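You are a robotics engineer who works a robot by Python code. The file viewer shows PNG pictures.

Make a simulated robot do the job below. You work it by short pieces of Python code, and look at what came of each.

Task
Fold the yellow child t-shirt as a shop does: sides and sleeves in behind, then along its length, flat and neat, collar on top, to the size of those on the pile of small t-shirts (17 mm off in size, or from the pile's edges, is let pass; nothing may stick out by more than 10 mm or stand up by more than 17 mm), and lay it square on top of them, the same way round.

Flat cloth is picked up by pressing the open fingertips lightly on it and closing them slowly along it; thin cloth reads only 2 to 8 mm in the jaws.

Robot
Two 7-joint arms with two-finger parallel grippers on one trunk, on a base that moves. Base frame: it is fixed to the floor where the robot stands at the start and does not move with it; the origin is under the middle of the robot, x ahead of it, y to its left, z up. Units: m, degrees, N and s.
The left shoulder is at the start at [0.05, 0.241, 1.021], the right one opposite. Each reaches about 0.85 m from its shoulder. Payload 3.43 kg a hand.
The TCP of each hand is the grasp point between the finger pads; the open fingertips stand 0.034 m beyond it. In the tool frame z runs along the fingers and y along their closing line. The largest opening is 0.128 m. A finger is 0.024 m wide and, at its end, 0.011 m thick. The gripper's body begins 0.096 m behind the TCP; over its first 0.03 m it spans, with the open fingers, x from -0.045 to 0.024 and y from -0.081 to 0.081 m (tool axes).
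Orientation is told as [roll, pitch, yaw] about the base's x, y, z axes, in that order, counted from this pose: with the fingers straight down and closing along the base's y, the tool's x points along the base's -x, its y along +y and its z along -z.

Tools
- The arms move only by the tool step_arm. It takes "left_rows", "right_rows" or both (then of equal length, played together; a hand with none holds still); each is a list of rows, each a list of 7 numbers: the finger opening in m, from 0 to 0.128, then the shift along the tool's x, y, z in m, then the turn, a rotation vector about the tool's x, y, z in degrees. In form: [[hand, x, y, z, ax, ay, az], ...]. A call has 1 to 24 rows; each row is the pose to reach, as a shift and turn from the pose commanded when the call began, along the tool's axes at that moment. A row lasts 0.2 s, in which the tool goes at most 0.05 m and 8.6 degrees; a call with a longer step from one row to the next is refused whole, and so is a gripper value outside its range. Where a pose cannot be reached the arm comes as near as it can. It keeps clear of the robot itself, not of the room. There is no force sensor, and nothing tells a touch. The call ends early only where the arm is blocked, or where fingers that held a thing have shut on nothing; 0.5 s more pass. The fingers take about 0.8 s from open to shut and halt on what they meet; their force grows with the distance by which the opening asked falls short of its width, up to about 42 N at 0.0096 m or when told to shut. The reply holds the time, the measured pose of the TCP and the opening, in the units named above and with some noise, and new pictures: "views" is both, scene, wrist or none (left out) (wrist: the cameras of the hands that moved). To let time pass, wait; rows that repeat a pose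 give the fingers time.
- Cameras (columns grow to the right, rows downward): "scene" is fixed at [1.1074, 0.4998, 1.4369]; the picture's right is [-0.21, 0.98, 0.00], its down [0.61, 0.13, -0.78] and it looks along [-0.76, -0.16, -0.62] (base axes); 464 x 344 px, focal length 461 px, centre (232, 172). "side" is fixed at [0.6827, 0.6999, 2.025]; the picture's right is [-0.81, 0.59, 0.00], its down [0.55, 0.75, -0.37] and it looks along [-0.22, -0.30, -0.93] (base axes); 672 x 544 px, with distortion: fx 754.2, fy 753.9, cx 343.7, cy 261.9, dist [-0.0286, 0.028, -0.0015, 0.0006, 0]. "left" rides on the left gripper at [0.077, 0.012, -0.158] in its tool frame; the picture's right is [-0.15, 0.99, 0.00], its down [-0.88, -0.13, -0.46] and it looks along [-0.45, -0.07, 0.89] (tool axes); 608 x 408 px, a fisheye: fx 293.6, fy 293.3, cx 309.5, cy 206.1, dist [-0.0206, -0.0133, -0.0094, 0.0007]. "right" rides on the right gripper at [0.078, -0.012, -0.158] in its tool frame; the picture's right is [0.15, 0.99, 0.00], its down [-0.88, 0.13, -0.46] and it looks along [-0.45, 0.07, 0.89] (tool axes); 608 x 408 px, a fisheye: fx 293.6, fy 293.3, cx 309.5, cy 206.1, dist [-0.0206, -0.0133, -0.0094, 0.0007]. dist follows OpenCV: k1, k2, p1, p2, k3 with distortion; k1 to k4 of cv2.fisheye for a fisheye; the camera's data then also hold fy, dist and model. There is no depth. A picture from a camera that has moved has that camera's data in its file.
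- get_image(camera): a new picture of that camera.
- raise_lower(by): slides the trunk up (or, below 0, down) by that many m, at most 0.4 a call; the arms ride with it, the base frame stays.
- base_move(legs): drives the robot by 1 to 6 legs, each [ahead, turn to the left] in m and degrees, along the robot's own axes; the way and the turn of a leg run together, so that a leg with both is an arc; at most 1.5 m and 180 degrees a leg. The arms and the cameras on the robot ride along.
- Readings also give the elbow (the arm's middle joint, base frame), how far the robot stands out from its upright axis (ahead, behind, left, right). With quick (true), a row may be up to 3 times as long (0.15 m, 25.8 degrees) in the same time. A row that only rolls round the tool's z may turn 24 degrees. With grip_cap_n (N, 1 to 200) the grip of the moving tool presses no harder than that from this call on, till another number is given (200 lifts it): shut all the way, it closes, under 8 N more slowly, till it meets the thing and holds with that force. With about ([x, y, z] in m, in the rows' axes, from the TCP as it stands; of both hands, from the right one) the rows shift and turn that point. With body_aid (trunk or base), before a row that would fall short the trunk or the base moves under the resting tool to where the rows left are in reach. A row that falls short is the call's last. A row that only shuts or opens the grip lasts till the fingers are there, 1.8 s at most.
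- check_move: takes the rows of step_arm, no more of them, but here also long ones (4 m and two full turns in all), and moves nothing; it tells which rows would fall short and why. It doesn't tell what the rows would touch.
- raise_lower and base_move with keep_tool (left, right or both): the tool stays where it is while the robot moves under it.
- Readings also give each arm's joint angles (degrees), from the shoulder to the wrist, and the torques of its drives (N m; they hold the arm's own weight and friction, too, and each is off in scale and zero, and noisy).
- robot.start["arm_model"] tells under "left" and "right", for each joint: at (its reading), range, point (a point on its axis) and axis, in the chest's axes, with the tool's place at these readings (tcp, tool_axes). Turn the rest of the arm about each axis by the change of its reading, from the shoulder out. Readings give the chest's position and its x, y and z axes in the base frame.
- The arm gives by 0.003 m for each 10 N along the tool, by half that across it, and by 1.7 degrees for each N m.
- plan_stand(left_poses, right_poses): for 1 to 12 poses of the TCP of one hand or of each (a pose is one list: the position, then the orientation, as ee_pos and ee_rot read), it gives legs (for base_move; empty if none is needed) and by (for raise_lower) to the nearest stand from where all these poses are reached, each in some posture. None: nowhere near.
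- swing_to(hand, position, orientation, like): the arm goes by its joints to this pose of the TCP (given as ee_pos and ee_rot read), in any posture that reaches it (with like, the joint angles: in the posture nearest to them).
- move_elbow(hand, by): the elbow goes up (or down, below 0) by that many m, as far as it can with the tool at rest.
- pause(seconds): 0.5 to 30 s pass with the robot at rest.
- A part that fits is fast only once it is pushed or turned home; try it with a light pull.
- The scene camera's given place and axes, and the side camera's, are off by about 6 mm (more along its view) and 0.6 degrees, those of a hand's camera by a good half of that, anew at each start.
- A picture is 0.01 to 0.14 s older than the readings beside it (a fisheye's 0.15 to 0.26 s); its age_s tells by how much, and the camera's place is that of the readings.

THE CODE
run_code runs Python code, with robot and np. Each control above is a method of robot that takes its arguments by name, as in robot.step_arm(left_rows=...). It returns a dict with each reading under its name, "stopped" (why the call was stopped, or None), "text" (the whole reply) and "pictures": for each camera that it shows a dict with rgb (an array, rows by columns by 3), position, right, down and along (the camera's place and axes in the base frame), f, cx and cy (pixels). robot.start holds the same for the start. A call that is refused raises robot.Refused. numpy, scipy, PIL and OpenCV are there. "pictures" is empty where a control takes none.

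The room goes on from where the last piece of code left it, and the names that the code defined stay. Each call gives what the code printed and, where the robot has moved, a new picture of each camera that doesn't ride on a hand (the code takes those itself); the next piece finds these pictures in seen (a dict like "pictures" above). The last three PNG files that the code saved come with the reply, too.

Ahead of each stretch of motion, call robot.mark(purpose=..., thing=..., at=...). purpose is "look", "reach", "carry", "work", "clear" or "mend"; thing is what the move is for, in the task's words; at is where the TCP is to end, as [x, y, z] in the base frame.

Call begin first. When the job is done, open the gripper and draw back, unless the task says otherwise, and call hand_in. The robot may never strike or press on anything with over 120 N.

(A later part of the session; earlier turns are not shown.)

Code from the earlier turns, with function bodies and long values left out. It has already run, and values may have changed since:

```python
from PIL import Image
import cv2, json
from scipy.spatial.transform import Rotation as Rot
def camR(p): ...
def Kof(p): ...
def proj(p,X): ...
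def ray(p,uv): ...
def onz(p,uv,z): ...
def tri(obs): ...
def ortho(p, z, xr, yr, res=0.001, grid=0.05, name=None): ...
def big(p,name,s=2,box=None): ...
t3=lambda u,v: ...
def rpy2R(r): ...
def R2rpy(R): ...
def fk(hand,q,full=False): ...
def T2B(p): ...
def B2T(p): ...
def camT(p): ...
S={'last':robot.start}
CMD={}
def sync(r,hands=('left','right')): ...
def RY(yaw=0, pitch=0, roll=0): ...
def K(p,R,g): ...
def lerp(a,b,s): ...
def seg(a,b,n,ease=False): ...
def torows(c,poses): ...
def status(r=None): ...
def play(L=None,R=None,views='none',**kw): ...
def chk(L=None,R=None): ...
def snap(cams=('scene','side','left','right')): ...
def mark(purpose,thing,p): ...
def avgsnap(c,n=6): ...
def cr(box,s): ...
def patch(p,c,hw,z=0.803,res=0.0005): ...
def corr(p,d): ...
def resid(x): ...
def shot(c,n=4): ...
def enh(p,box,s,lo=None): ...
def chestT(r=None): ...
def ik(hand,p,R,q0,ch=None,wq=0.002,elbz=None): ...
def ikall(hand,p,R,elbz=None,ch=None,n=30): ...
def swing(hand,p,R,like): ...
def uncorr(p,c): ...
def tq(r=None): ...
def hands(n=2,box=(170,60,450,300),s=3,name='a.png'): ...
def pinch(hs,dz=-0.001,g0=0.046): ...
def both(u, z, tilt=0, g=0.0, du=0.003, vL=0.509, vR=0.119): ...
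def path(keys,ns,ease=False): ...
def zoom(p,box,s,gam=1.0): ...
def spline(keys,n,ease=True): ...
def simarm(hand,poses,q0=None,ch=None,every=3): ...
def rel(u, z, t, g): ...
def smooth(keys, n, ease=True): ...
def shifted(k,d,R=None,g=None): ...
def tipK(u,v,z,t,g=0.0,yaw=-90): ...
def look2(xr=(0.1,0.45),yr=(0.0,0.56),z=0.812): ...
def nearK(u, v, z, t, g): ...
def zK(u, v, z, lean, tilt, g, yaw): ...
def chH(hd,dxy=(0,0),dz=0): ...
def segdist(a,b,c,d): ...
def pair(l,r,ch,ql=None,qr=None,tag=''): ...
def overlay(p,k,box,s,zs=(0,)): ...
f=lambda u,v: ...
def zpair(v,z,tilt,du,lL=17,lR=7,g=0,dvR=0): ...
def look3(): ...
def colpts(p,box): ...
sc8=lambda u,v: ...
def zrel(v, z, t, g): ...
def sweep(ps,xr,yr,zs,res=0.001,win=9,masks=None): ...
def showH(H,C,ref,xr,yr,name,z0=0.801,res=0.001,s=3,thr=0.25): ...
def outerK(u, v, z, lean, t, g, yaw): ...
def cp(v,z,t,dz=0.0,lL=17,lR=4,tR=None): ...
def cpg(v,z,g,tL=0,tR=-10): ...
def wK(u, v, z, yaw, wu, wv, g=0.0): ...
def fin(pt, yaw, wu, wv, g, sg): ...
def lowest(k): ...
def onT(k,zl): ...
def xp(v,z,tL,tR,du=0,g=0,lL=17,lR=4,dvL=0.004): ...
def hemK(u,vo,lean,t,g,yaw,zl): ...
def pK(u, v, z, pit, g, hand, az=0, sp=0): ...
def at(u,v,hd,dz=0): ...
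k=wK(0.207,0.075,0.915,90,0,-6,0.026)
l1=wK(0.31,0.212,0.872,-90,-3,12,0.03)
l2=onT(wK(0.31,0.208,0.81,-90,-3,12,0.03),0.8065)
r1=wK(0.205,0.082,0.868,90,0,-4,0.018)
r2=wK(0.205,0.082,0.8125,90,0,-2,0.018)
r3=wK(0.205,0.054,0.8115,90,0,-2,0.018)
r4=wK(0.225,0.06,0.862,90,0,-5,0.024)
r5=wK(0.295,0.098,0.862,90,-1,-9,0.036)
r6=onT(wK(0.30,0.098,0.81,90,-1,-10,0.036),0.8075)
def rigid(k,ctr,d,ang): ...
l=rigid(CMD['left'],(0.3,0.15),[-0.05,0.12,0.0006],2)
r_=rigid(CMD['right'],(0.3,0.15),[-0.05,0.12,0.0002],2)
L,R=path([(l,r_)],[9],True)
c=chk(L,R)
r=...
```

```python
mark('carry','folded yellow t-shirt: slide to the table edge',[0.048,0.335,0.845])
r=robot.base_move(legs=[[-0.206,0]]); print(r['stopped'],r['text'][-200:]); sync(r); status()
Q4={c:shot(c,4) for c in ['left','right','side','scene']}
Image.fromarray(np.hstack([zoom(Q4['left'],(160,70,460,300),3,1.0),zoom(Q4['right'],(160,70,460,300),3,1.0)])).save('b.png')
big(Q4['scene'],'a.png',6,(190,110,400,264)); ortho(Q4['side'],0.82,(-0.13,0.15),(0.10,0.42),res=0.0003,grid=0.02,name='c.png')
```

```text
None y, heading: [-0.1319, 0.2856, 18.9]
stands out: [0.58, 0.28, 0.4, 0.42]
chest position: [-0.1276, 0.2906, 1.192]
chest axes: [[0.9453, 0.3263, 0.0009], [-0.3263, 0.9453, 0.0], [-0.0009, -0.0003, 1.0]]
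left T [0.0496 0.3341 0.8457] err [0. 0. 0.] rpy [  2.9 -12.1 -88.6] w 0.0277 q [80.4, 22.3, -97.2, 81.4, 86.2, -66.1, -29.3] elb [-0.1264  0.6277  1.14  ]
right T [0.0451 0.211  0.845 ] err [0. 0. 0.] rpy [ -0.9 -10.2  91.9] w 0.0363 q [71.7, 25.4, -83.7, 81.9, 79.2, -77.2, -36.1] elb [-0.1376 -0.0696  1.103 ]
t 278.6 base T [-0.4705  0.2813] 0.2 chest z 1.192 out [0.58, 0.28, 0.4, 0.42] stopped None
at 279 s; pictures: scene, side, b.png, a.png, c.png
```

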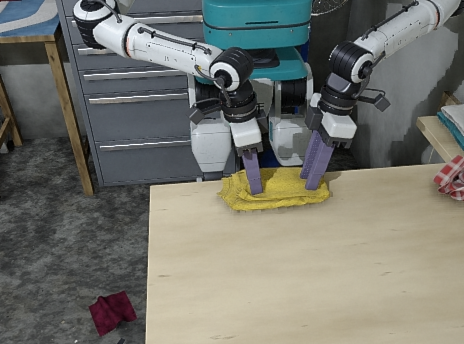

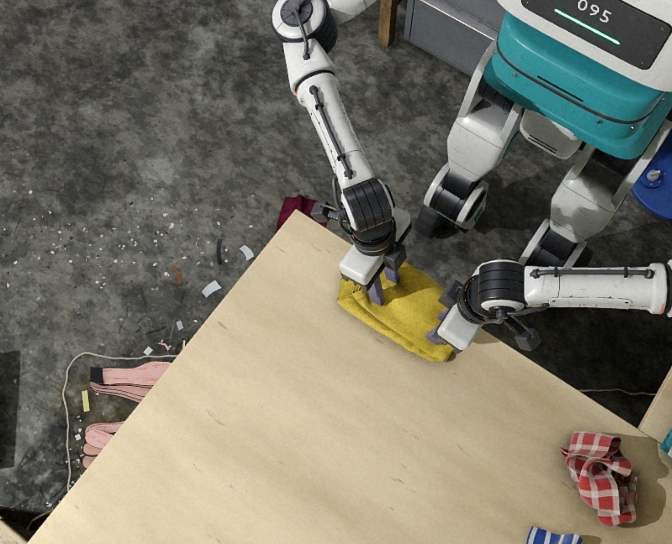

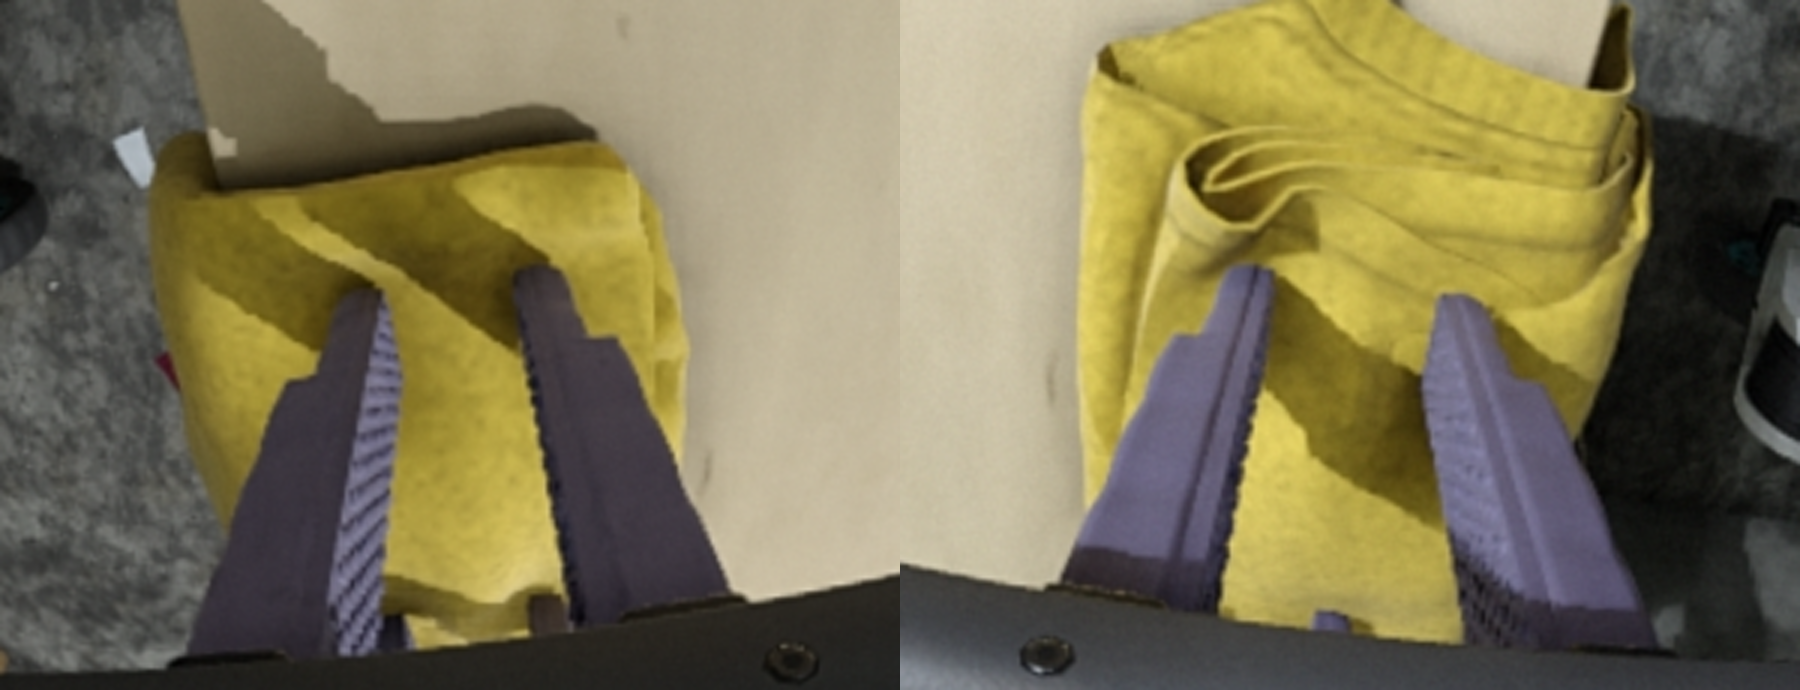

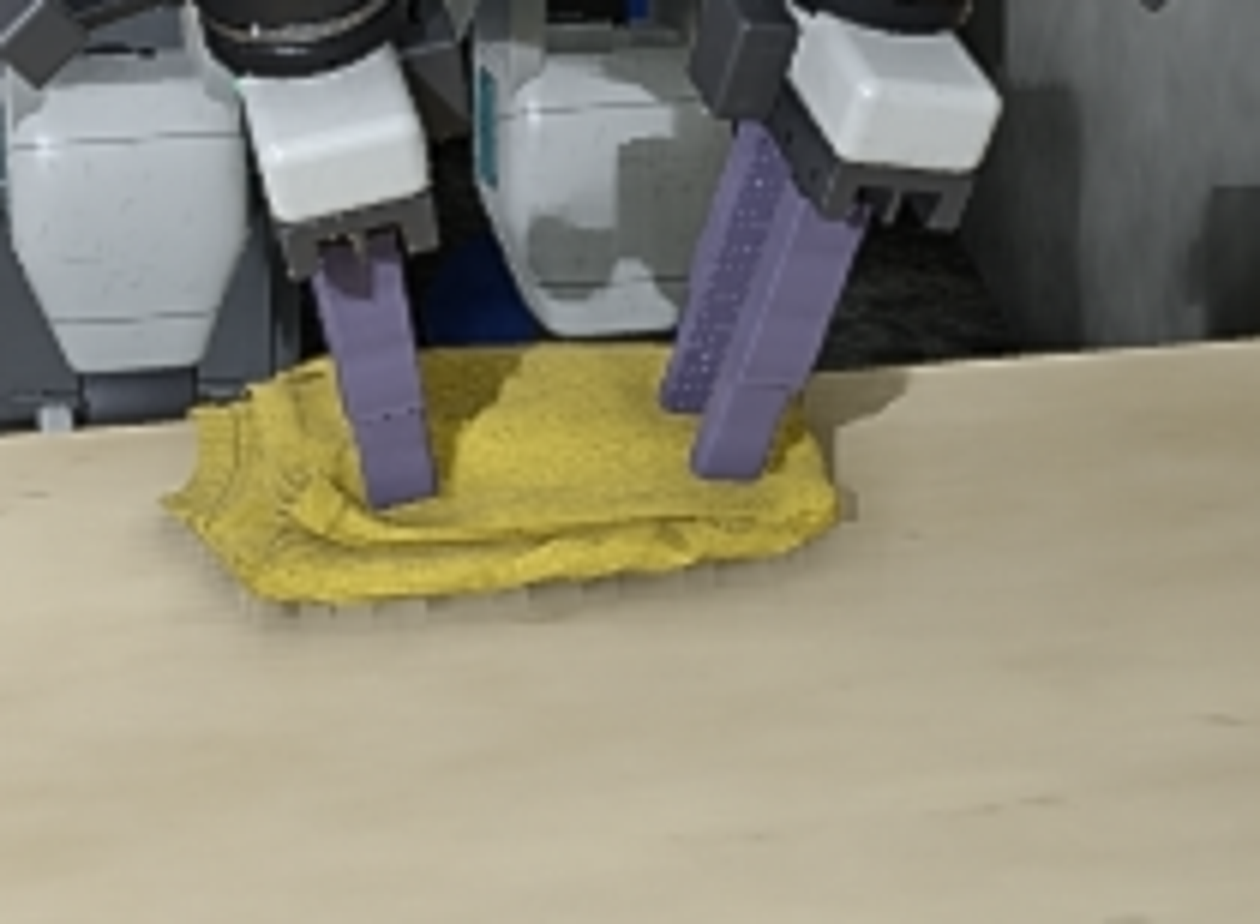

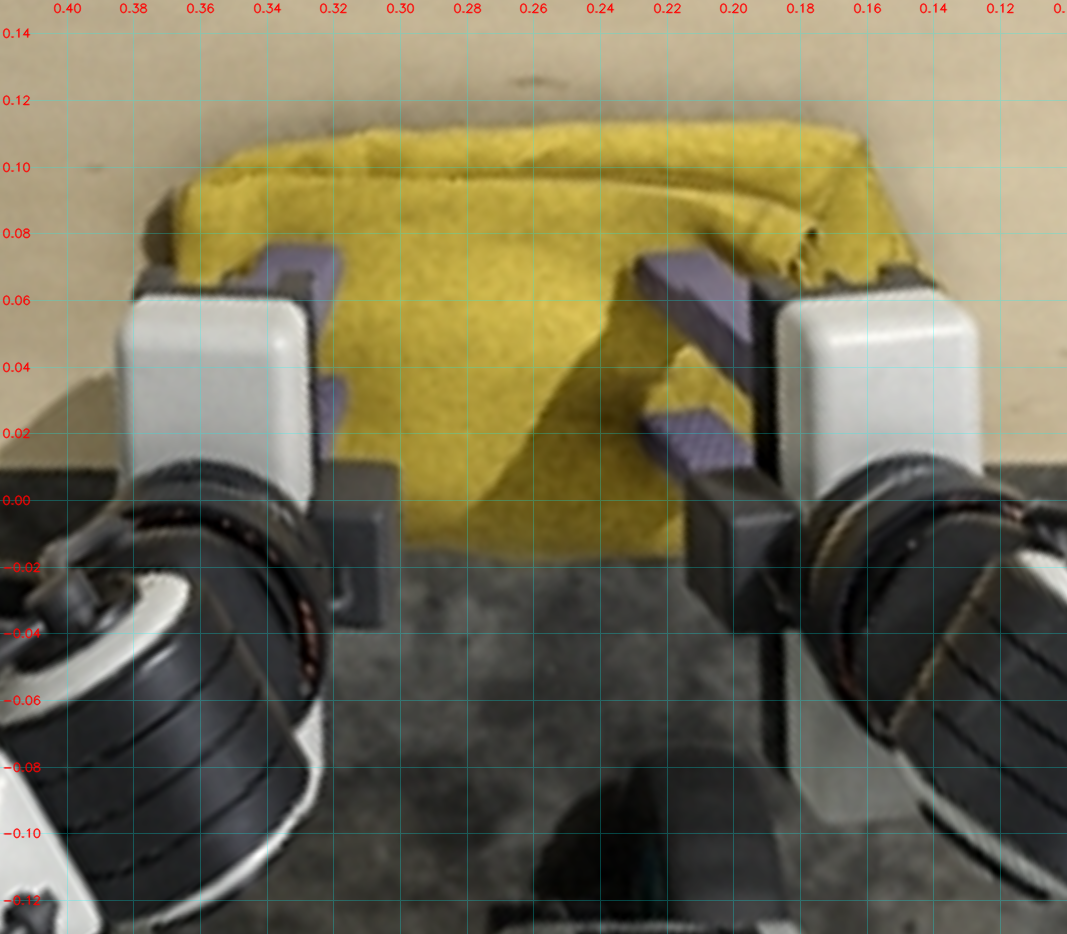

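```python
def sK(u,v,z,pit,g,hand,az=0,sp=0):
    # (u,v,z): inner tip edge of the finger that is lower when the hand points level away from the robot (the far finger when upright)
    k=pK(u,v,z,pit,g,hand,az,sp); n=Rot.from_euler('z',az,degrees=True).as_matrix()@Rot.from_euler('y',pit,degrees=True).as_matrix()@np.array([-1.,0,0])
    return shifted(k,n*g/2)
print(sK(0,0,0,-90,0.1,'right')['p'])
for bu in (-0.55,-0.58):
  for dz in (0,-0.1,-0.16):
    qr=np.array(S['last']['right_joint angles']); ql=np.array(S['last']['left_joint angles'])
    ql,e,_=ik('left',CMD['left']['p'],pK(0,0,0,-6,0,'left',0,12)['R'],ql,at(bu,0.281,0,dz)); print(bu,dz,'left pin',np.round(ql),round(e,4))
    for (u,z,pit,g) in [(-0.0,0.88,-30,0.08),(-0.05,0.78,-70,0.12),(-0.06,0.70,-105,0.128),(0.06,0.735,-105,0.128),(0.0,0.77,-105,0.08),(-0.005,0.8,-90,0.0)]:
        k=sK(u,0.245,z,pit,g,'right',0,8); qr,e,pts=ik('right',k['p'],k['R'],qr,at(bu,0.281,0,dz)); print('  ',u,z,pit,np.round(qr),round(e,4),'elb',np.round(pts[3],2),'wr',np.round(pts[5],2))
Image.fromarray(np.hstack([zoom(Q4['right'],(340,0,480,260),4,0.9),zoom(Q4['left'],(130,0,270,260),4,0.8)])).save('b.png')
```

```text
[-0.034  0.    -0.05 ]
-0.55 0 left pin [ 79.  13. -94.  57.  90. -66. -48.] 0.0
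   -0.0 0.88 -30 [ 69.  28. -85. 109.  42. -79.  -9.] 0.0 elb [-0.23 -0.09  1.09] wr [-0.17  0.21  1.09]
   -0.05 0.78 -70 [  47.   19. -118.   93.  -33.  -82.   32.] 0.0 elb [-0.29 -0.04  0.98] wr [-0.32  0.21  0.82]
   -0.06 0.7 -105 [  20.  -11. -126.    8.  -60.  -81.   73.] 0.0399 elb [-0.41  0.12  0.91] wr [-0.32  0.19  0.63]
   0.06 0.735 -105 [  31.  -11. -121.    8.  -62.  -69.   74.] 0.0508 elb [-0.35  0.12  0.93] wr [-0.21  0.19  0.67]
   0.0 0.77 -105 [  29.  -10. -120.   13.  -63.  -81.   69.] 0.0 elb [-0.36  0.11  0.92] wr [-0.25  0.21  0.66]
   -0.005 0.8 -90 [  49.   16. -118.   83.  -47.  -86.   36.] 0.0 elb [-0.28 -0.03  0.99] wr [-0.27  0.21  0.8 ]
-0.55 -0.1 left pin [ 89.  16. -91.  62.  94. -75. -45.] 0.0
   -0.0 0.88 -30 [ 81.  28. -80. 113.  56. -86.  -9.] 0.0 elb [-0.22 -0.09  1.05] wr [-0.17  0.21  1.09]
   -0.05 0.78 -70 [  58.   23. -118.  113.  -25.  -91.   24.] 0.0 elb [-0.26 -0.06  0.93] wr [-0.32  0.21  0.82]
   -0.06 0.7 -105 [  35.   -2. -133.   42.  -50.  -96.   58.] 0.0 elb [-0.33  0.06  0.83] wr [-0.3   0.21  0.57]
   0.06 0.735 -105 [  40.   -8. -131.   22.  -48.  -78.   67.] 0.0 elb [-0.31  0.1   0.85] wr [-0.18  0.21  0.6 ]
   0.0 0.77 -105 [  53.    7. -131.   69.  -47.  -97.   47.] 0.0 elb [-0.26  0.02  0.9 ] wr [-0.25  0.21  0.66]
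   -0.005 0.8 -90 [  68.   17. -126.  104.  -33.  -95.   32.] 0.0 elb [-0.23 -0.04  0.97] wr [-0.27  0.21  0.8 ]
-0.55 -0.16 left pin [ 94.  15. -89.  61.  96. -81. -45.] 0.0
   -0.0 0.88 -30 [ 88.  27. -77. 112.  64. -90. -10.] 0.0 elb [-0.21 -0.08  1.03] wr [-0.17  0.21  1.09]
   -0.05 0.78 -70 [  66.   23. -116.  123.  -17.  -96.   21.] 0.0 elb [-0.24 -0.07  0.91] wr [-0.32  0.21  0.82]
   -0.06 0.7 -105 [  47.    5. -134.   67.  -48. -103.   47.] 0.0 elb [-0.28  0.03  0.81] wr [-0.3   0.21  0.57]
   0.06 0.735 -105 [  55.    3. -130.   55.  -44.  -87.   54.] 0.0 elb [-0.25  0.04  0.84] wr [-0.18  0.21  0.6 ]
   0.0 0.77 -105 [  62.   11. -131.   85.  -45. -100.   40.] 0.0 elb [-0.24 -0.    0.88] wr [-0.25  0.21  0.66]
   -0.005 0.8 -90 [  75.   20. -124.  114.  -28.  -97.   27.] 0.0 elb [-0.21 -0.05  0.95] wr [-0.27  0.21  0.8 ]
-0.58 0 left pin [ 79.   7. -92.  42.  92. -68. -57.] 0.0
   -0.0 0.88 -30 [ 71.  26. -85. 103.  45. -75. -12.] 0.0 elb [-0.26 -0.08  1.1 ] wr [-0.17  0.21  1.09]
   -0.05 0.78 -70 [  48.   18. -116.   89.  -33.  -77.   32.] 0.0 elb [-0.31 -0.04  0.98] wr [-0.32  0.21  0.82]
   -0.06 0.7 -105 [  23.  -11. -123.    8.  -63.  -78.   73.] 0.0461 elb [-0.42  0.12  0.91] wr [-0.32  0.19  0.64]
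   0.06 0.735 -105 [  33.  -11. -117.    8.  -65.  -65.   74.] 0.0611 elb [-0.37  0.11  0.94] wr [-0.22  0.19  0.69]
   0.0 0.77 -105 [  30.  -12. -117.    8.  -66.  -76.   72.] 0.0077 elb [-0.39  0.12  0.93] wr [-0.25  0.2   0.67]
   -0.005 0.8 -90 [  49.   16. -114.   78.  -48.  -80.   36.] 0.0 elb [-0.31 -0.03  0.99] wr [-0.27  0.21  0.8 ]
-0.58 -0.1 left pin [ 88.  10. -90.  48.  95. -77. -53.] 0.0
   -0.0 0.88 -30 [ 82.  26. -81. 106.  57. -83. -14.] 0.0 elb [-0.25 -0.08  1.05] wr [-0.17  0.21  1.09]
   -0.05 0.78 -70 [  58.   24. -113.  109.  -24.  -85.   22.] 0.0 elb [-0.29 -0.07  0.93] wr [-0.32  0.21  0.82]
   -0.06 0.7 -105 [  35.   -4. -131.   34.  -51.  -90.   61.] 0.0 elb [-0.36  0.08  0.83] wr [-0.3   0.21  0.57]
   0.06 0.735 -105 [  38.  -13. -130.    8.  -51.  -69.   73.] 0.0075 elb [-0.36  0.12  0.85] wr [-0.19  0.2   0.61]
   0.0 0.77 -105 [  53.    6. -128.   63.  -48.  -91.   49.] 0.0 elb [-0.29  0.02  0.89] wr [-0.25  0.21  0.66]
   -0.005 0.8 -90 [  68.   18. -123.  100.  -33.  -90.   32.] 0.0 elb [-0.26 -0.04  0.97] wr [-0.27  0.21  0.8 ]
-0.58 -0.16 left pin [ 94.   9. -88.  48.  97. -82. -52.] 0.0
   -0.0 0.88 -30 [ 89.  26. -78. 105.  64. -87. -15.] 0.0 elb [-0.24 -0.08  1.03] wr [-0.17  0.21  1.09]
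   -0.05 0.78 -70 [  65.   25. -112.  119.  -17.  -89.   18.] 0.0 elb [-0.27 -0.08  0.9 ] wr [-0.32  0.21  0.82]
   -0.06 0.7 -105 [  47.    5. -130.   62.  -50.  -97.   49.] 0.0 elb [-0.31  0.03  0.81] wr [-0.3   0.21  0.57]
   0.06 0.735 -105 [  53.    1. -127.   46.  -46.  -80.   56.] 0.0 elb [-0.29  0.05  0.84] wr [-0.18  0.21  0.6 ]
   0.0 0.77 -105 [  61.   11. -127.   80.  -46.  -94.   41.] 0.0 elb [-0.27 -0.01  0.87] wr [-0.25  0.21  0.66]
   -0.005 0.8 -90 [  75.   21. -120.  109.  -28.  -91.   27.] 0.0 elb [-0.25 -0.05  0.94] wr [-0.27  0.21  0.8 ]
at 279 s; pictures: b.png
```

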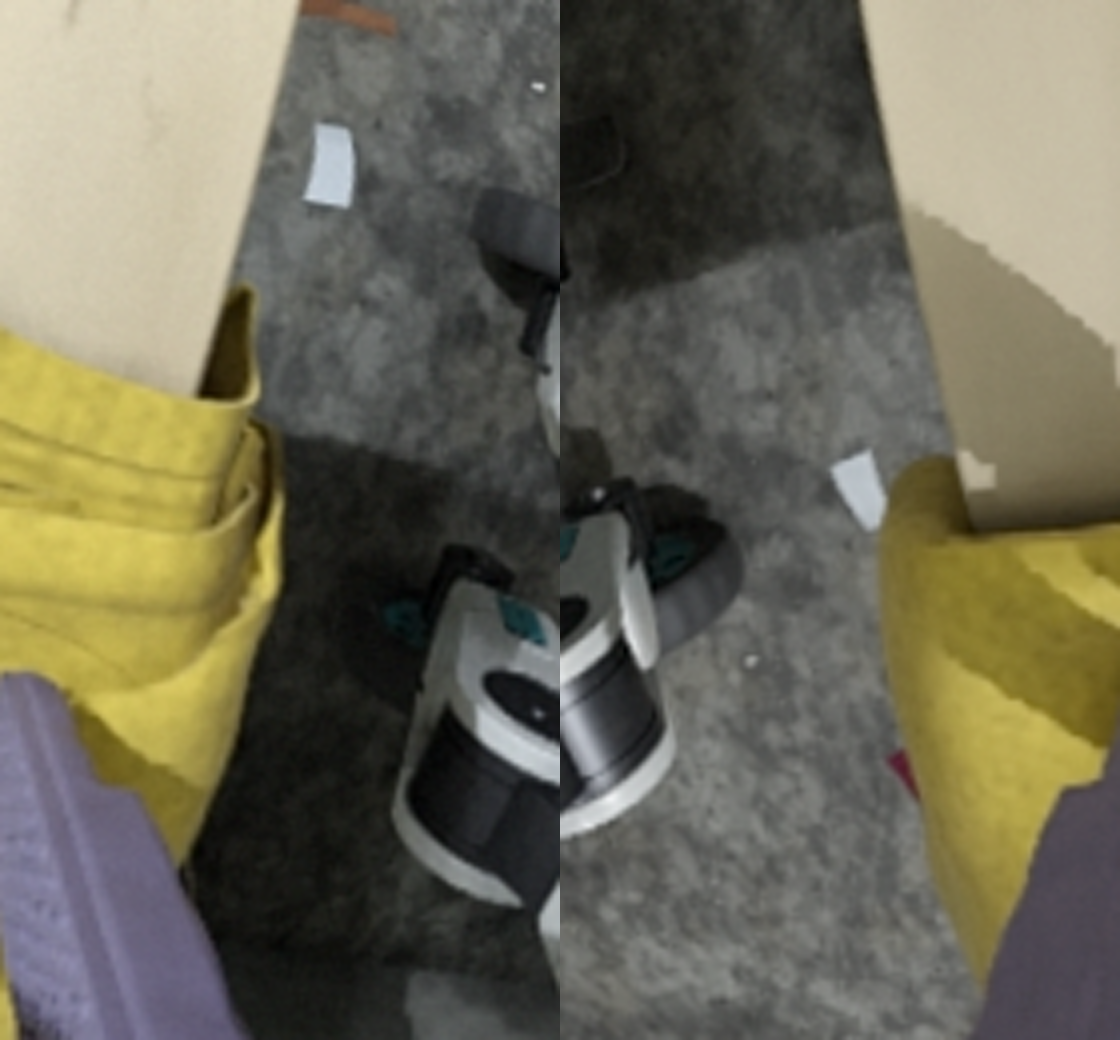

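```python
a=shifted(CMD['right'],[0,0,0.045]); b=sK(-0.03,0.245,0.92,-45,0.04,'right',0,8)
R=seg(CMD['right'],a,2)+seg(a,b,7)
c=chk(None,R)
if 'every row is in reach' in c['text']:
    mark('reach','hanging edge of the folded yellow t-shirt',[-0.09,0.245,0.76])
    r=play(None,R)
    r=robot.base_move(legs=[[-0.09,0]],keep_tool='left'); print(r['stopped']); sync(r); status()
    r=robot.raise_lower(by=-0.15,keep_tool='left'); print(r['stopped']); sync(r); status(); tq()
    Q4={c:shot(c,4) for c in ['left','right','side','scene']}
    Image.fromarray(np.hstack([zoom(Q4['left'],(0,0,608,408),1.5,1.0),zoom(Q4['right'],(0,0,608,408),1.5,0.8)])).save('b.png')
```

```text
every row is in reach
None
left T [0.049  0.3338 0.8459] err [0. 0. 0.] rpy [  3.  -12.1 -88.6] w 0.0281 q [78.7, 9.2, -91.9, 48.7, 91.6, -69.8, -50.4] elb [-0.2033  0.5566  1.131 ]
right T [-0.1586  0.2397  0.9292] err [0. 0. 0.] rpy [-45.3  -5.7  95.6] w 0.0393 q [71.6, 27.3, -98.5, 136.8, 21.3, -97.4, 14.4] elb [-0.2341 -0.0802  1.099 ]
t 283.9 base T [-0.557   0.2832] 0.7 chest z 1.1919 out [0.66, 0.28, 0.33, 0.43] stopped None
None
left T [0.0487 0.334  0.8472] err [0. 0. 0.] rpy [  3.  -12.1 -88.7] w 0.0281 q [92.5, 11.6, -87.6, 54.2, 96.9, -83.2, -46.2] elb [-0.1998  0.5701  1.058 ]
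right T [-0.1586  0.2394  0.7793] err [0. 0. 0.] rpy [-45.3  -5.7  95.6] w 0.0393 q [71.4, 27.4, -98.8, 136.6, 20.9, -97.1, 14.4] elb [-0.235  -0.0799  0.95  ]
t 286.8 base T [-0.5571  0.2833] 0.7 chest z 1.0442 out [0.66, 0.28, 0.35, 0.43] stopped None
tq [16.34, 0.67, 5.26, 0.69, 0.04, 0.41, 0.04] [9.37, -0.35, 4.97, 1.2, -0.61, -0.13, 0.02]
at 287 s; pictures: scene, side, b.png
```

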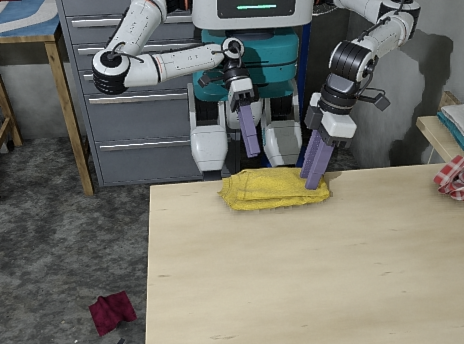

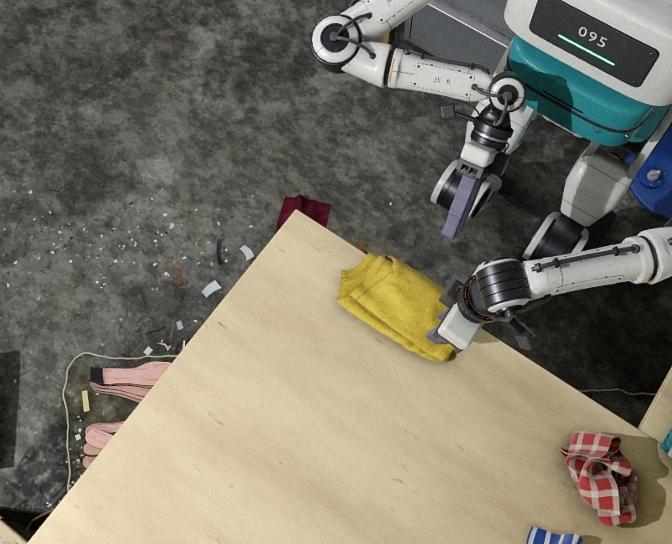

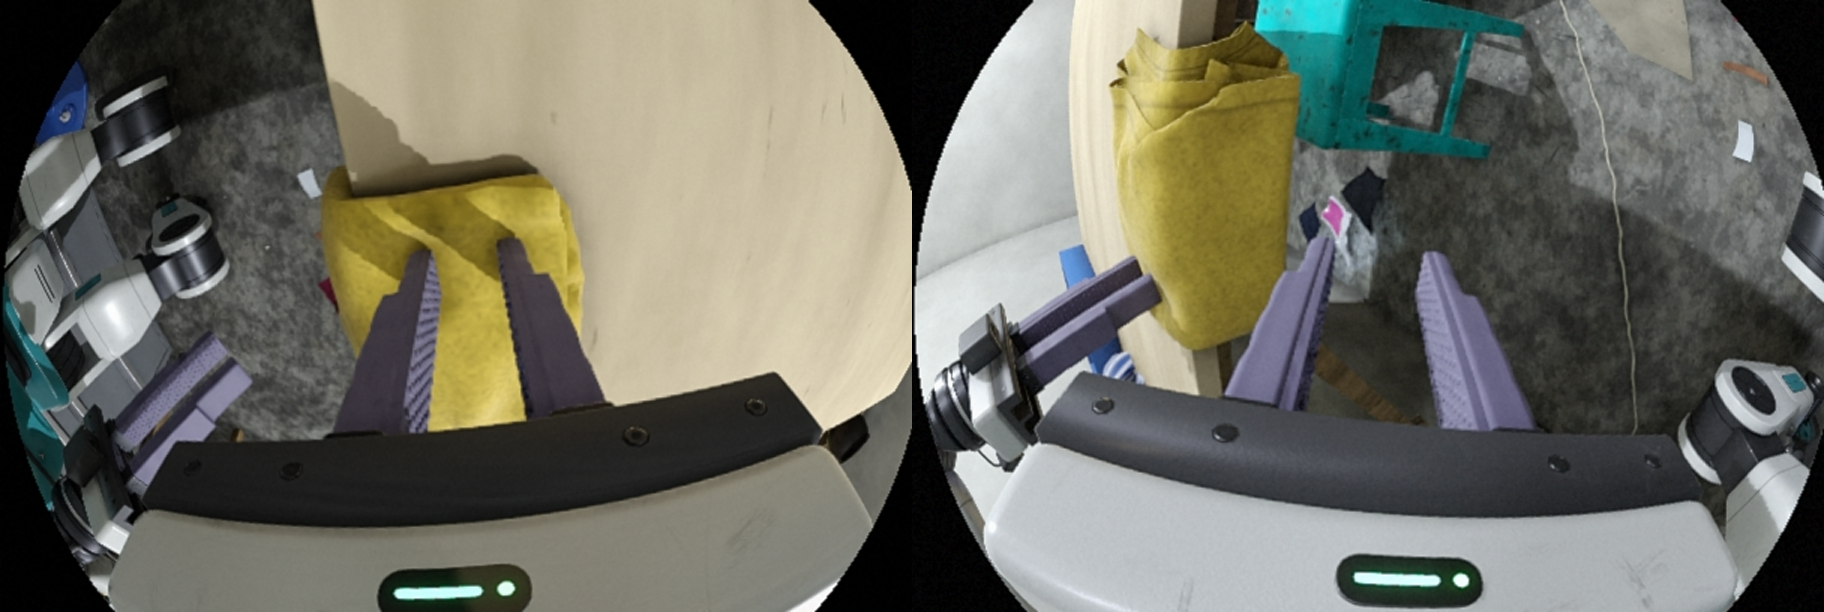

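```python
def sK(u,v,z,pit,g,hand,az=0,sp=0):
    # (u,v,z): inner tip edge of the finger that is lower when the hand points level away from the robot (the near finger when upright)
    k=pK(u,v,z,pit,g,hand,az,sp); n=Rot.from_euler('z',az,degrees=True).as_matrix()@Rot.from_euler('y',pit,degrees=True).as_matrix()@np.array([-1.,0,0])
    return shifted(k,-n*g/2)
b=sK(-0.058,0.245,0.705,-100,0.128,'right',0,6)
R=seg(CMD['right'],b,8,False)
c=chk(None,R)
if 'every row is in reach' in c['text']:
    r=play(None,R); status()
    Q5={c:shot(c,6) for c in ['left','right','side','scene']}
    Image.fromarray(np.hstack([zoom(Q4['right'],(100,0,330,290),4,0.6),zoom(Q5['right'],(200,0,450,290),4,0.6)])).save('b.png')
    print(Q4['right']['position'],Q5['right']['position'])
```

```text
every row is in reach
left T [0.0486 0.3341 0.8468] err [-0.1  0.  -0.4] rpy [  3.  -12.1 -88.7] w 0.0281 q [92.6, 11.5, -87.6, 54.1, 97.0, -83.4, -46.2] elb [-0.1998  0.5701  1.057 ]
right T [-0.1033  0.2416  0.7625] err [-0.9  0.1  0.3] rpy [-100.1    1.1   96. ] w 0.1274 q [52.8, 20.2, -118.9, 105.4, -54.9, -102.9, 20.8] elb [-0.2722 -0.0462  0.854 ]
t 289.1 base T [-0.5571  0.2833] 0.7 chest z 1.0416 out [0.66, 0.28, 0.35, 0.4] stopped None
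[-0.2527  0.1454  0.8936] [-0.2532  0.1524  0.7495]
at 289 s; pictures: scene, side, b.png
```

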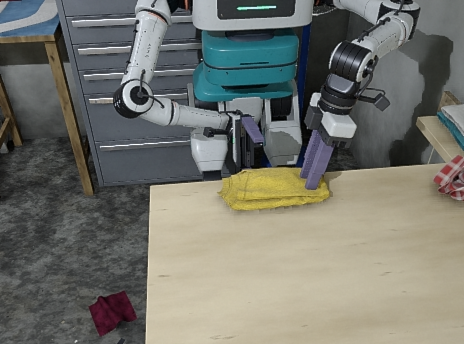

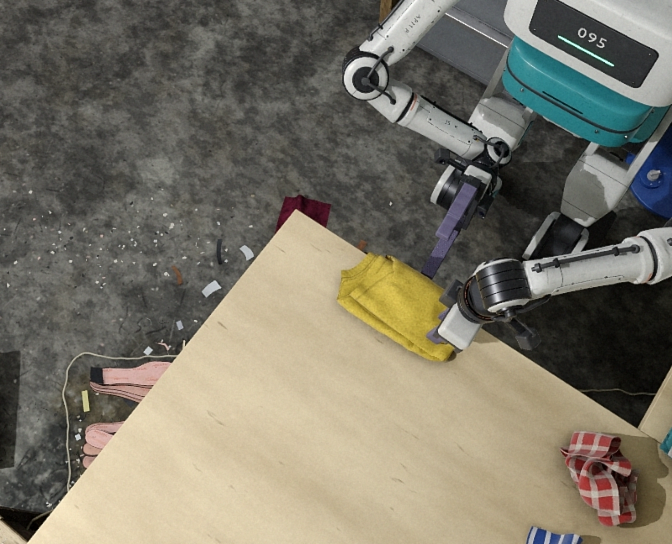

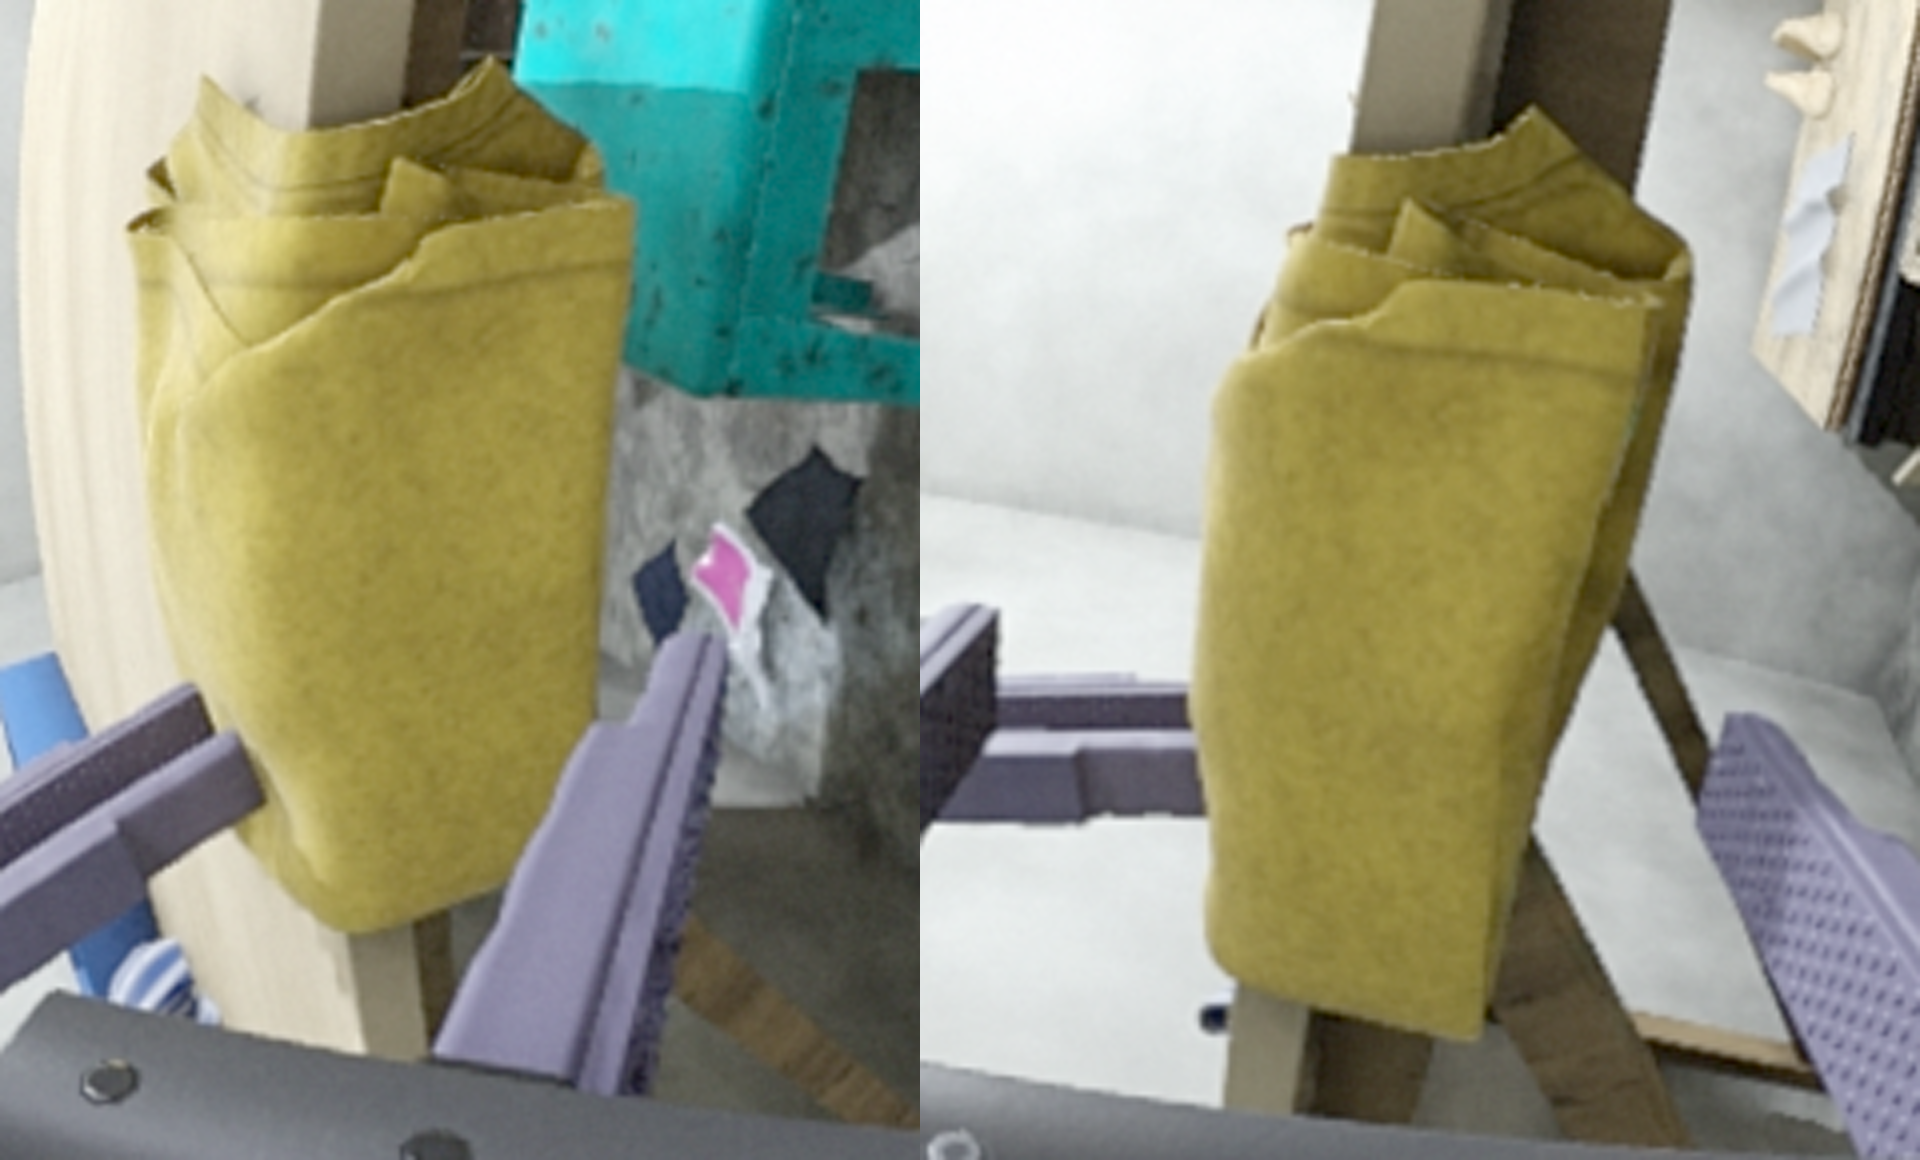

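```python
A=lambda x,y:np.array([100+x/4-0.4,y/4-0.4]); B=lambda x,y:np.array([200+(x-920)/4-0.4,y/4-0.4])
for n,a,b in [('tip',(490,58),(1533,105)),('hem corner',(633,200),(1662,303)),('shoulder',(600,155),(1690,255)),('flap corner',(398,157),(1408,200))]:
    print(n,tri([(Q4['right'],A(*a)),(Q5['right'],B(*b))]))
def uzline(obs):
    M=[];y=[]
    for p,uv in obs:
        d=ray(p,uv)[0]; n=np.array([-d[2],d[0]]); M.append(n); y.append(n@p['position'][[0,2]])
    return np.linalg.lstsq(np.array(M),np.array(y),rcond=None)[0]
for n,a,b in [('top edge',(315,60),(1362,60)),('low edge',(406,60),(1472,60)),('rail low',(462,30),(1665,60)),('hem half bottom',(603,520),(1600,560)),]:
    print(n,uzline([(Q4['right'],A(*a)),(Q5['right'],B(*b))]))
def onu(p,uv,u):
    d=ray(p,uv)[0]; return p['position']+d*(u-p['position'][0])/d[0]
for b in [(1690,270),(1668,400),(1632,560),(1560,740),(1520,880),(1487,1000),(1483,1040)]: print(b,onu(Q5['right'],B(*b),-0.005))
d=ray(Q5['right'],B(1503,60))[0]; p=Q5['right']['position']; print('rail top',p+d*(0.771-p[2])/d[2])
```

```text
tip (array([-0.0035,  0.1352,  0.7634]), [array([ 0.1, -0.6]), array([-0.2,  0.7])])
hem corner (array([-0.0208,  0.1697,  0.7312]), [array([ 0. , -0.1]), array([-0. ,  0.1])])
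shoulder (array([0.0039, 0.1599, 0.7255]), [array([ 0.1, -0.3]), array([-0.1,  0.4])])
flap corner (array([-0.0053,  0.1596,  0.7849]), [array([-0. ,  0.3]), array([ 0.1, -0.3])])
top edge [0.0084 0.8018]
low edge [0.0098 0.7786]
rail low [0.0692 0.7358]
hem half bottom [-0.0209  0.7318]
(1690, 270) [-0.005   0.1624  0.7257]
(1668, 400) [-0.005   0.1911  0.7243]
(1632, 560) [-0.005   0.228   0.7237]
(1560, 740) [-0.005   0.2752  0.7294]
(1520, 880) [-0.005   0.3162  0.7299]
(1487, 1000) [-0.005   0.357   0.7298]
(1483, 1040) [-0.005   0.3716  0.7277]
rail top [-0.0025  0.1256  0.771 ]
at 289 s; pictures: none, as the robot has not moved
```

```python
def scoop(v,hand,sp,Hh=(0.006,0.80),r=0.071,d=0.060):
    out=[]
    for ph,al,g in [(5,12,0.128),(15,12,0.124),(25,12,0.118),(35,12,0.11),(45,11,0.10),(55,10,0.088),(65,8,0.076),(77,5,0.064),(90,2,0.052)]:
        E=np.array(Hh)+r*np.array([-np.sin(np.radians(ph)),-np.cos(np.radians(ph))]); t=E+d*np.array([np.cos(np.radians(al)),np.sin(np.radians(al))])
        out.append(sK(t[0],v,t[1],-90-al,g,hand,0,sp)); 
        print(np.round(t,3),end=' ')
    return out
ins=sK(0.058,0.243,0.7305,-102,0.128,'right',0,6)
R=seg(CMD['right'],ins,6,True)+scoop(0.242,'right',6)
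c=chk(None,R)
if 'every row is in reach' in c['text']:
    mark('reach','hanging edge of the folded yellow t-shirt',R[-1]['p'])
    r=play(None,R); status()
    Q5={c:shot(c,4) for c in ['left','right','side','scene']}
    Image.fromarray(np.hstack([zoom(Q5['left'],(80,60,400,320),3,0.8),zoom(Q5['right'],(160,20,480,280),3,0.6)])).save('b.png')
    big(Q5['side'],'a.png',5,(320,180,520,380))
```

```text
[0.059 0.742] [0.046 0.744] [0.035 0.748] [0.024 0.754] [0.015 0.761] [0.007 0.77 ] [0.001 0.778] [-0.003  0.789] [-0.005  0.802] every row is in reach
left T [0.0486 0.3339 0.8464] err [-0.  -0.1 -0.8] rpy [  3.  -12.1 -88.7] w 0.0281 q [92.6, 11.5, -87.6, 54.1, 97.0, -83.4, -46.2] elb [-0.1998  0.5701  1.056 ]
right T [-0.0403  0.2387  0.8265] err [-0.6  0.3 -0.4] rpy [-91.8   0.3  95.9] w 0.0521 q [60.6, 26.4, -105.6, 114.9, -38.5, -91.2, 12.3] elb [-0.2559 -0.076   0.896 ]
t 292.5 base T [-0.5571  0.2833] 0.7 chest z 1.0414 out [0.66, 0.28, 0.35, 0.42] stopped None
at 293 s; pictures: scene, side, b.png, a.png
```

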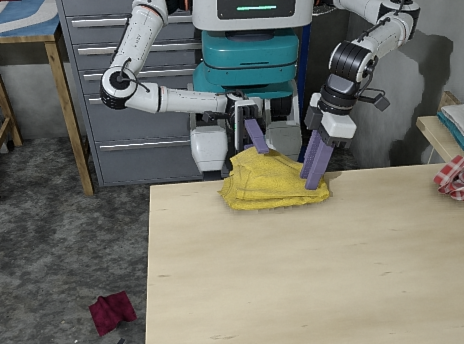

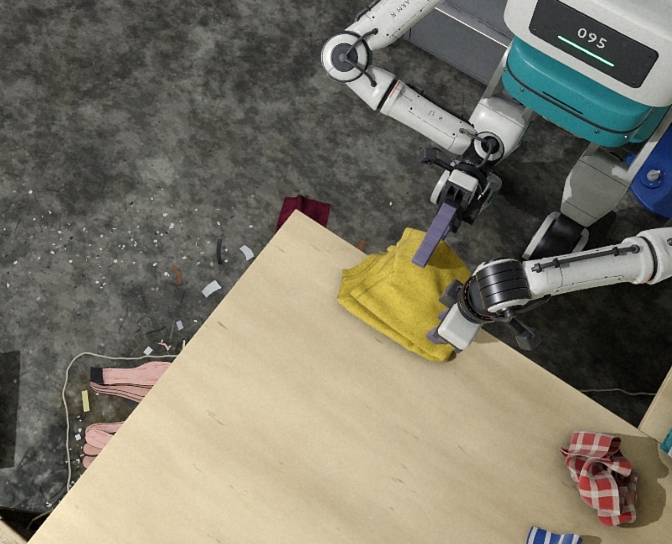

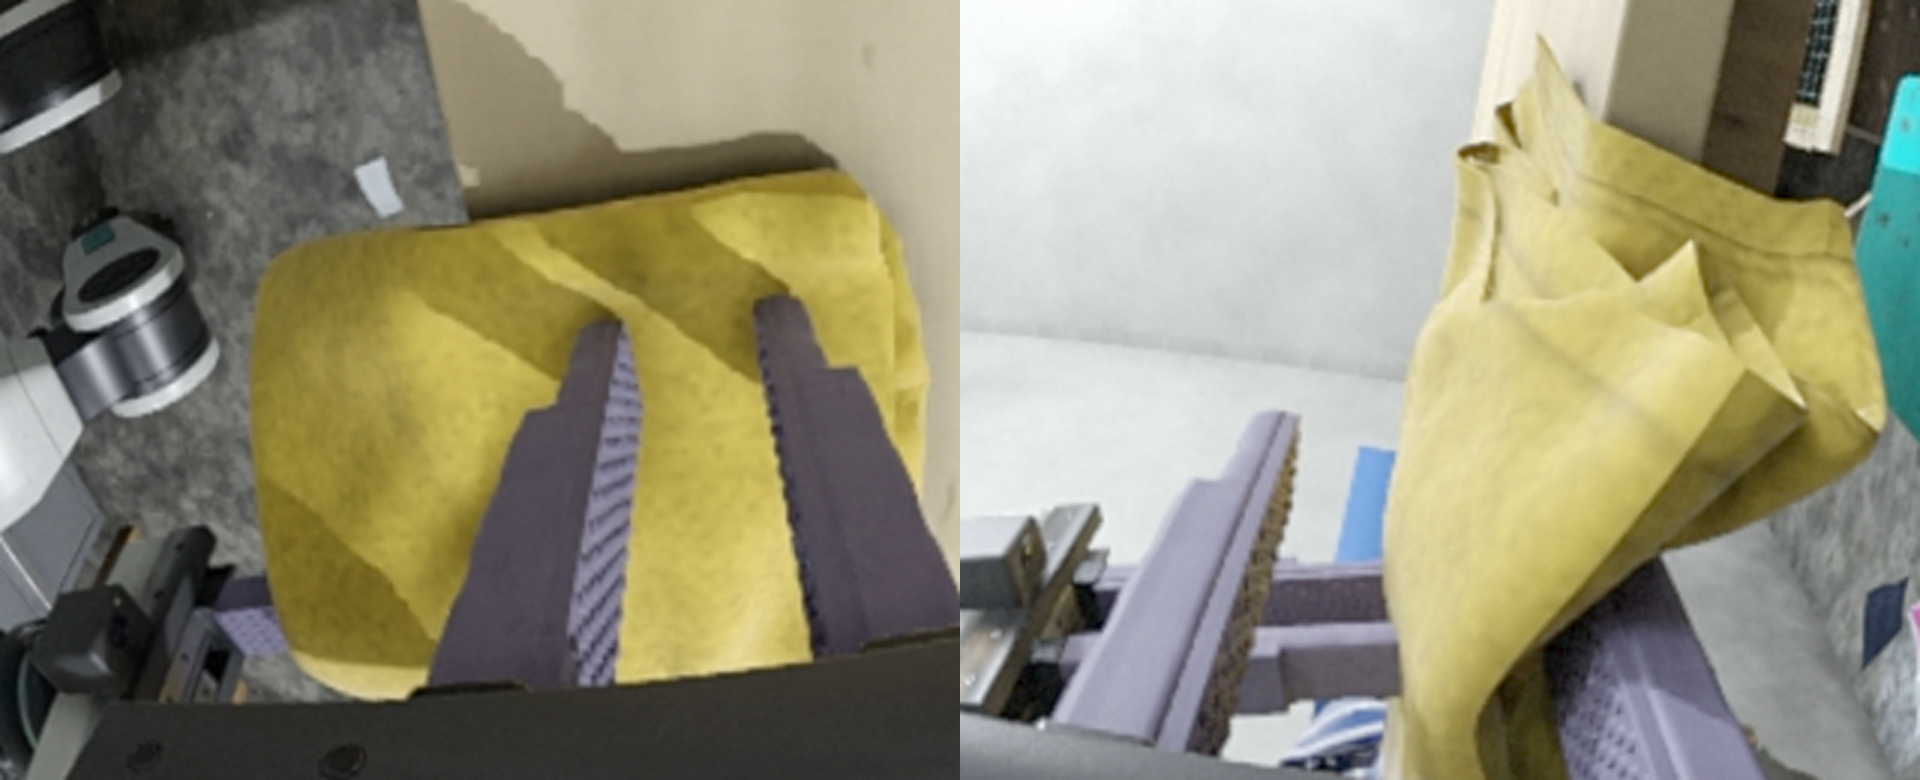

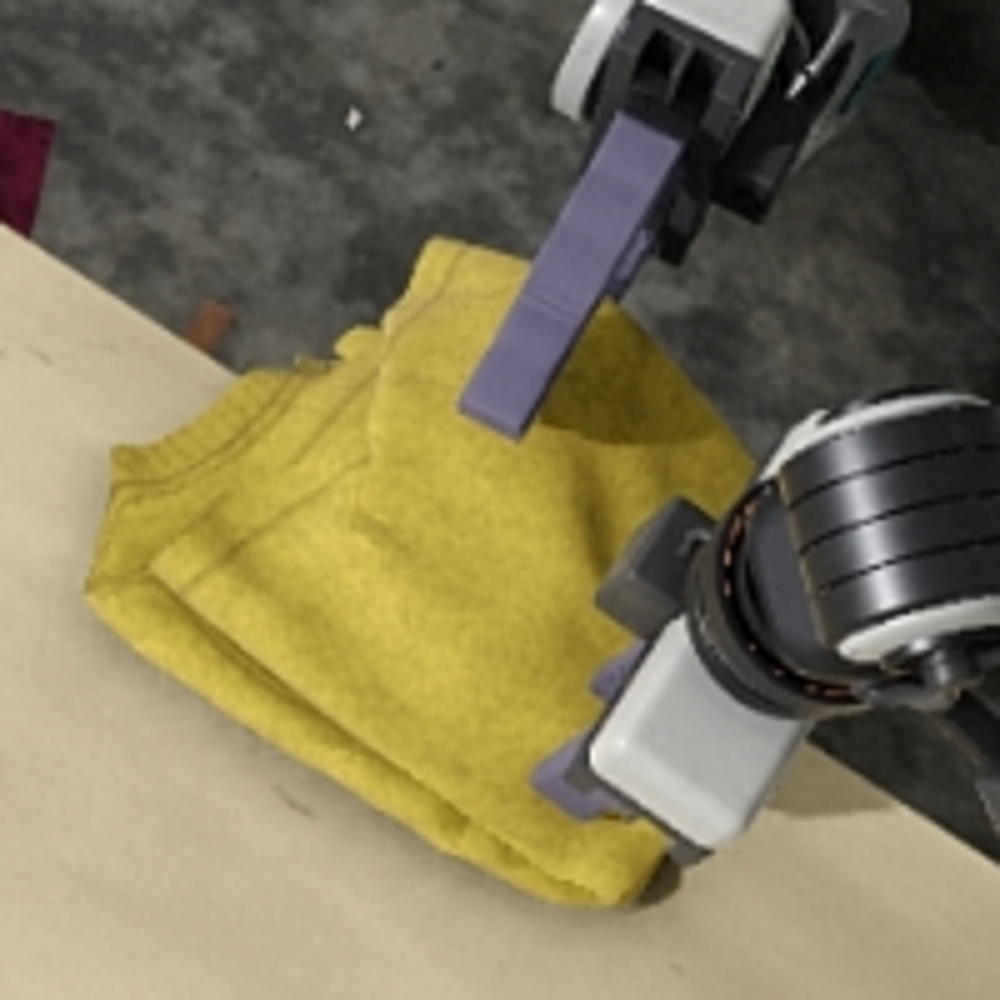

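```python
ortho(Q5['side'],0.822,(-0.12,0.14),(0.10,0.42),res=0.0003,grid=0.02,name='c.png')
p=Q5['right']; im=zoom(p,(280,150,440,300),6,0.5).copy()
k=CMD['right']
for dd in np.arange(0,0.11,0.02):
    pts=[k['p']+k['R']@[sx*0.012,np.sign(-k['R'][2,1])*k['g']/2,0.034-dd] for sx in(-1,1)]
    uv=(proj(p,pts)-np.array([280,150])+0.5)*6; cv2.line(im,tuple(uv[0].astype(int)),tuple(uv[1].astype(int)),(255,0,0),1); cv2.putText(im,f'{dd:.2f}',tuple(uv[1].astype(int)),0,0.5,(255,0,0),1)
Image.fromarray(im).save('b.png')
```

```text
at 293 s; pictures: c.png, b.png
```

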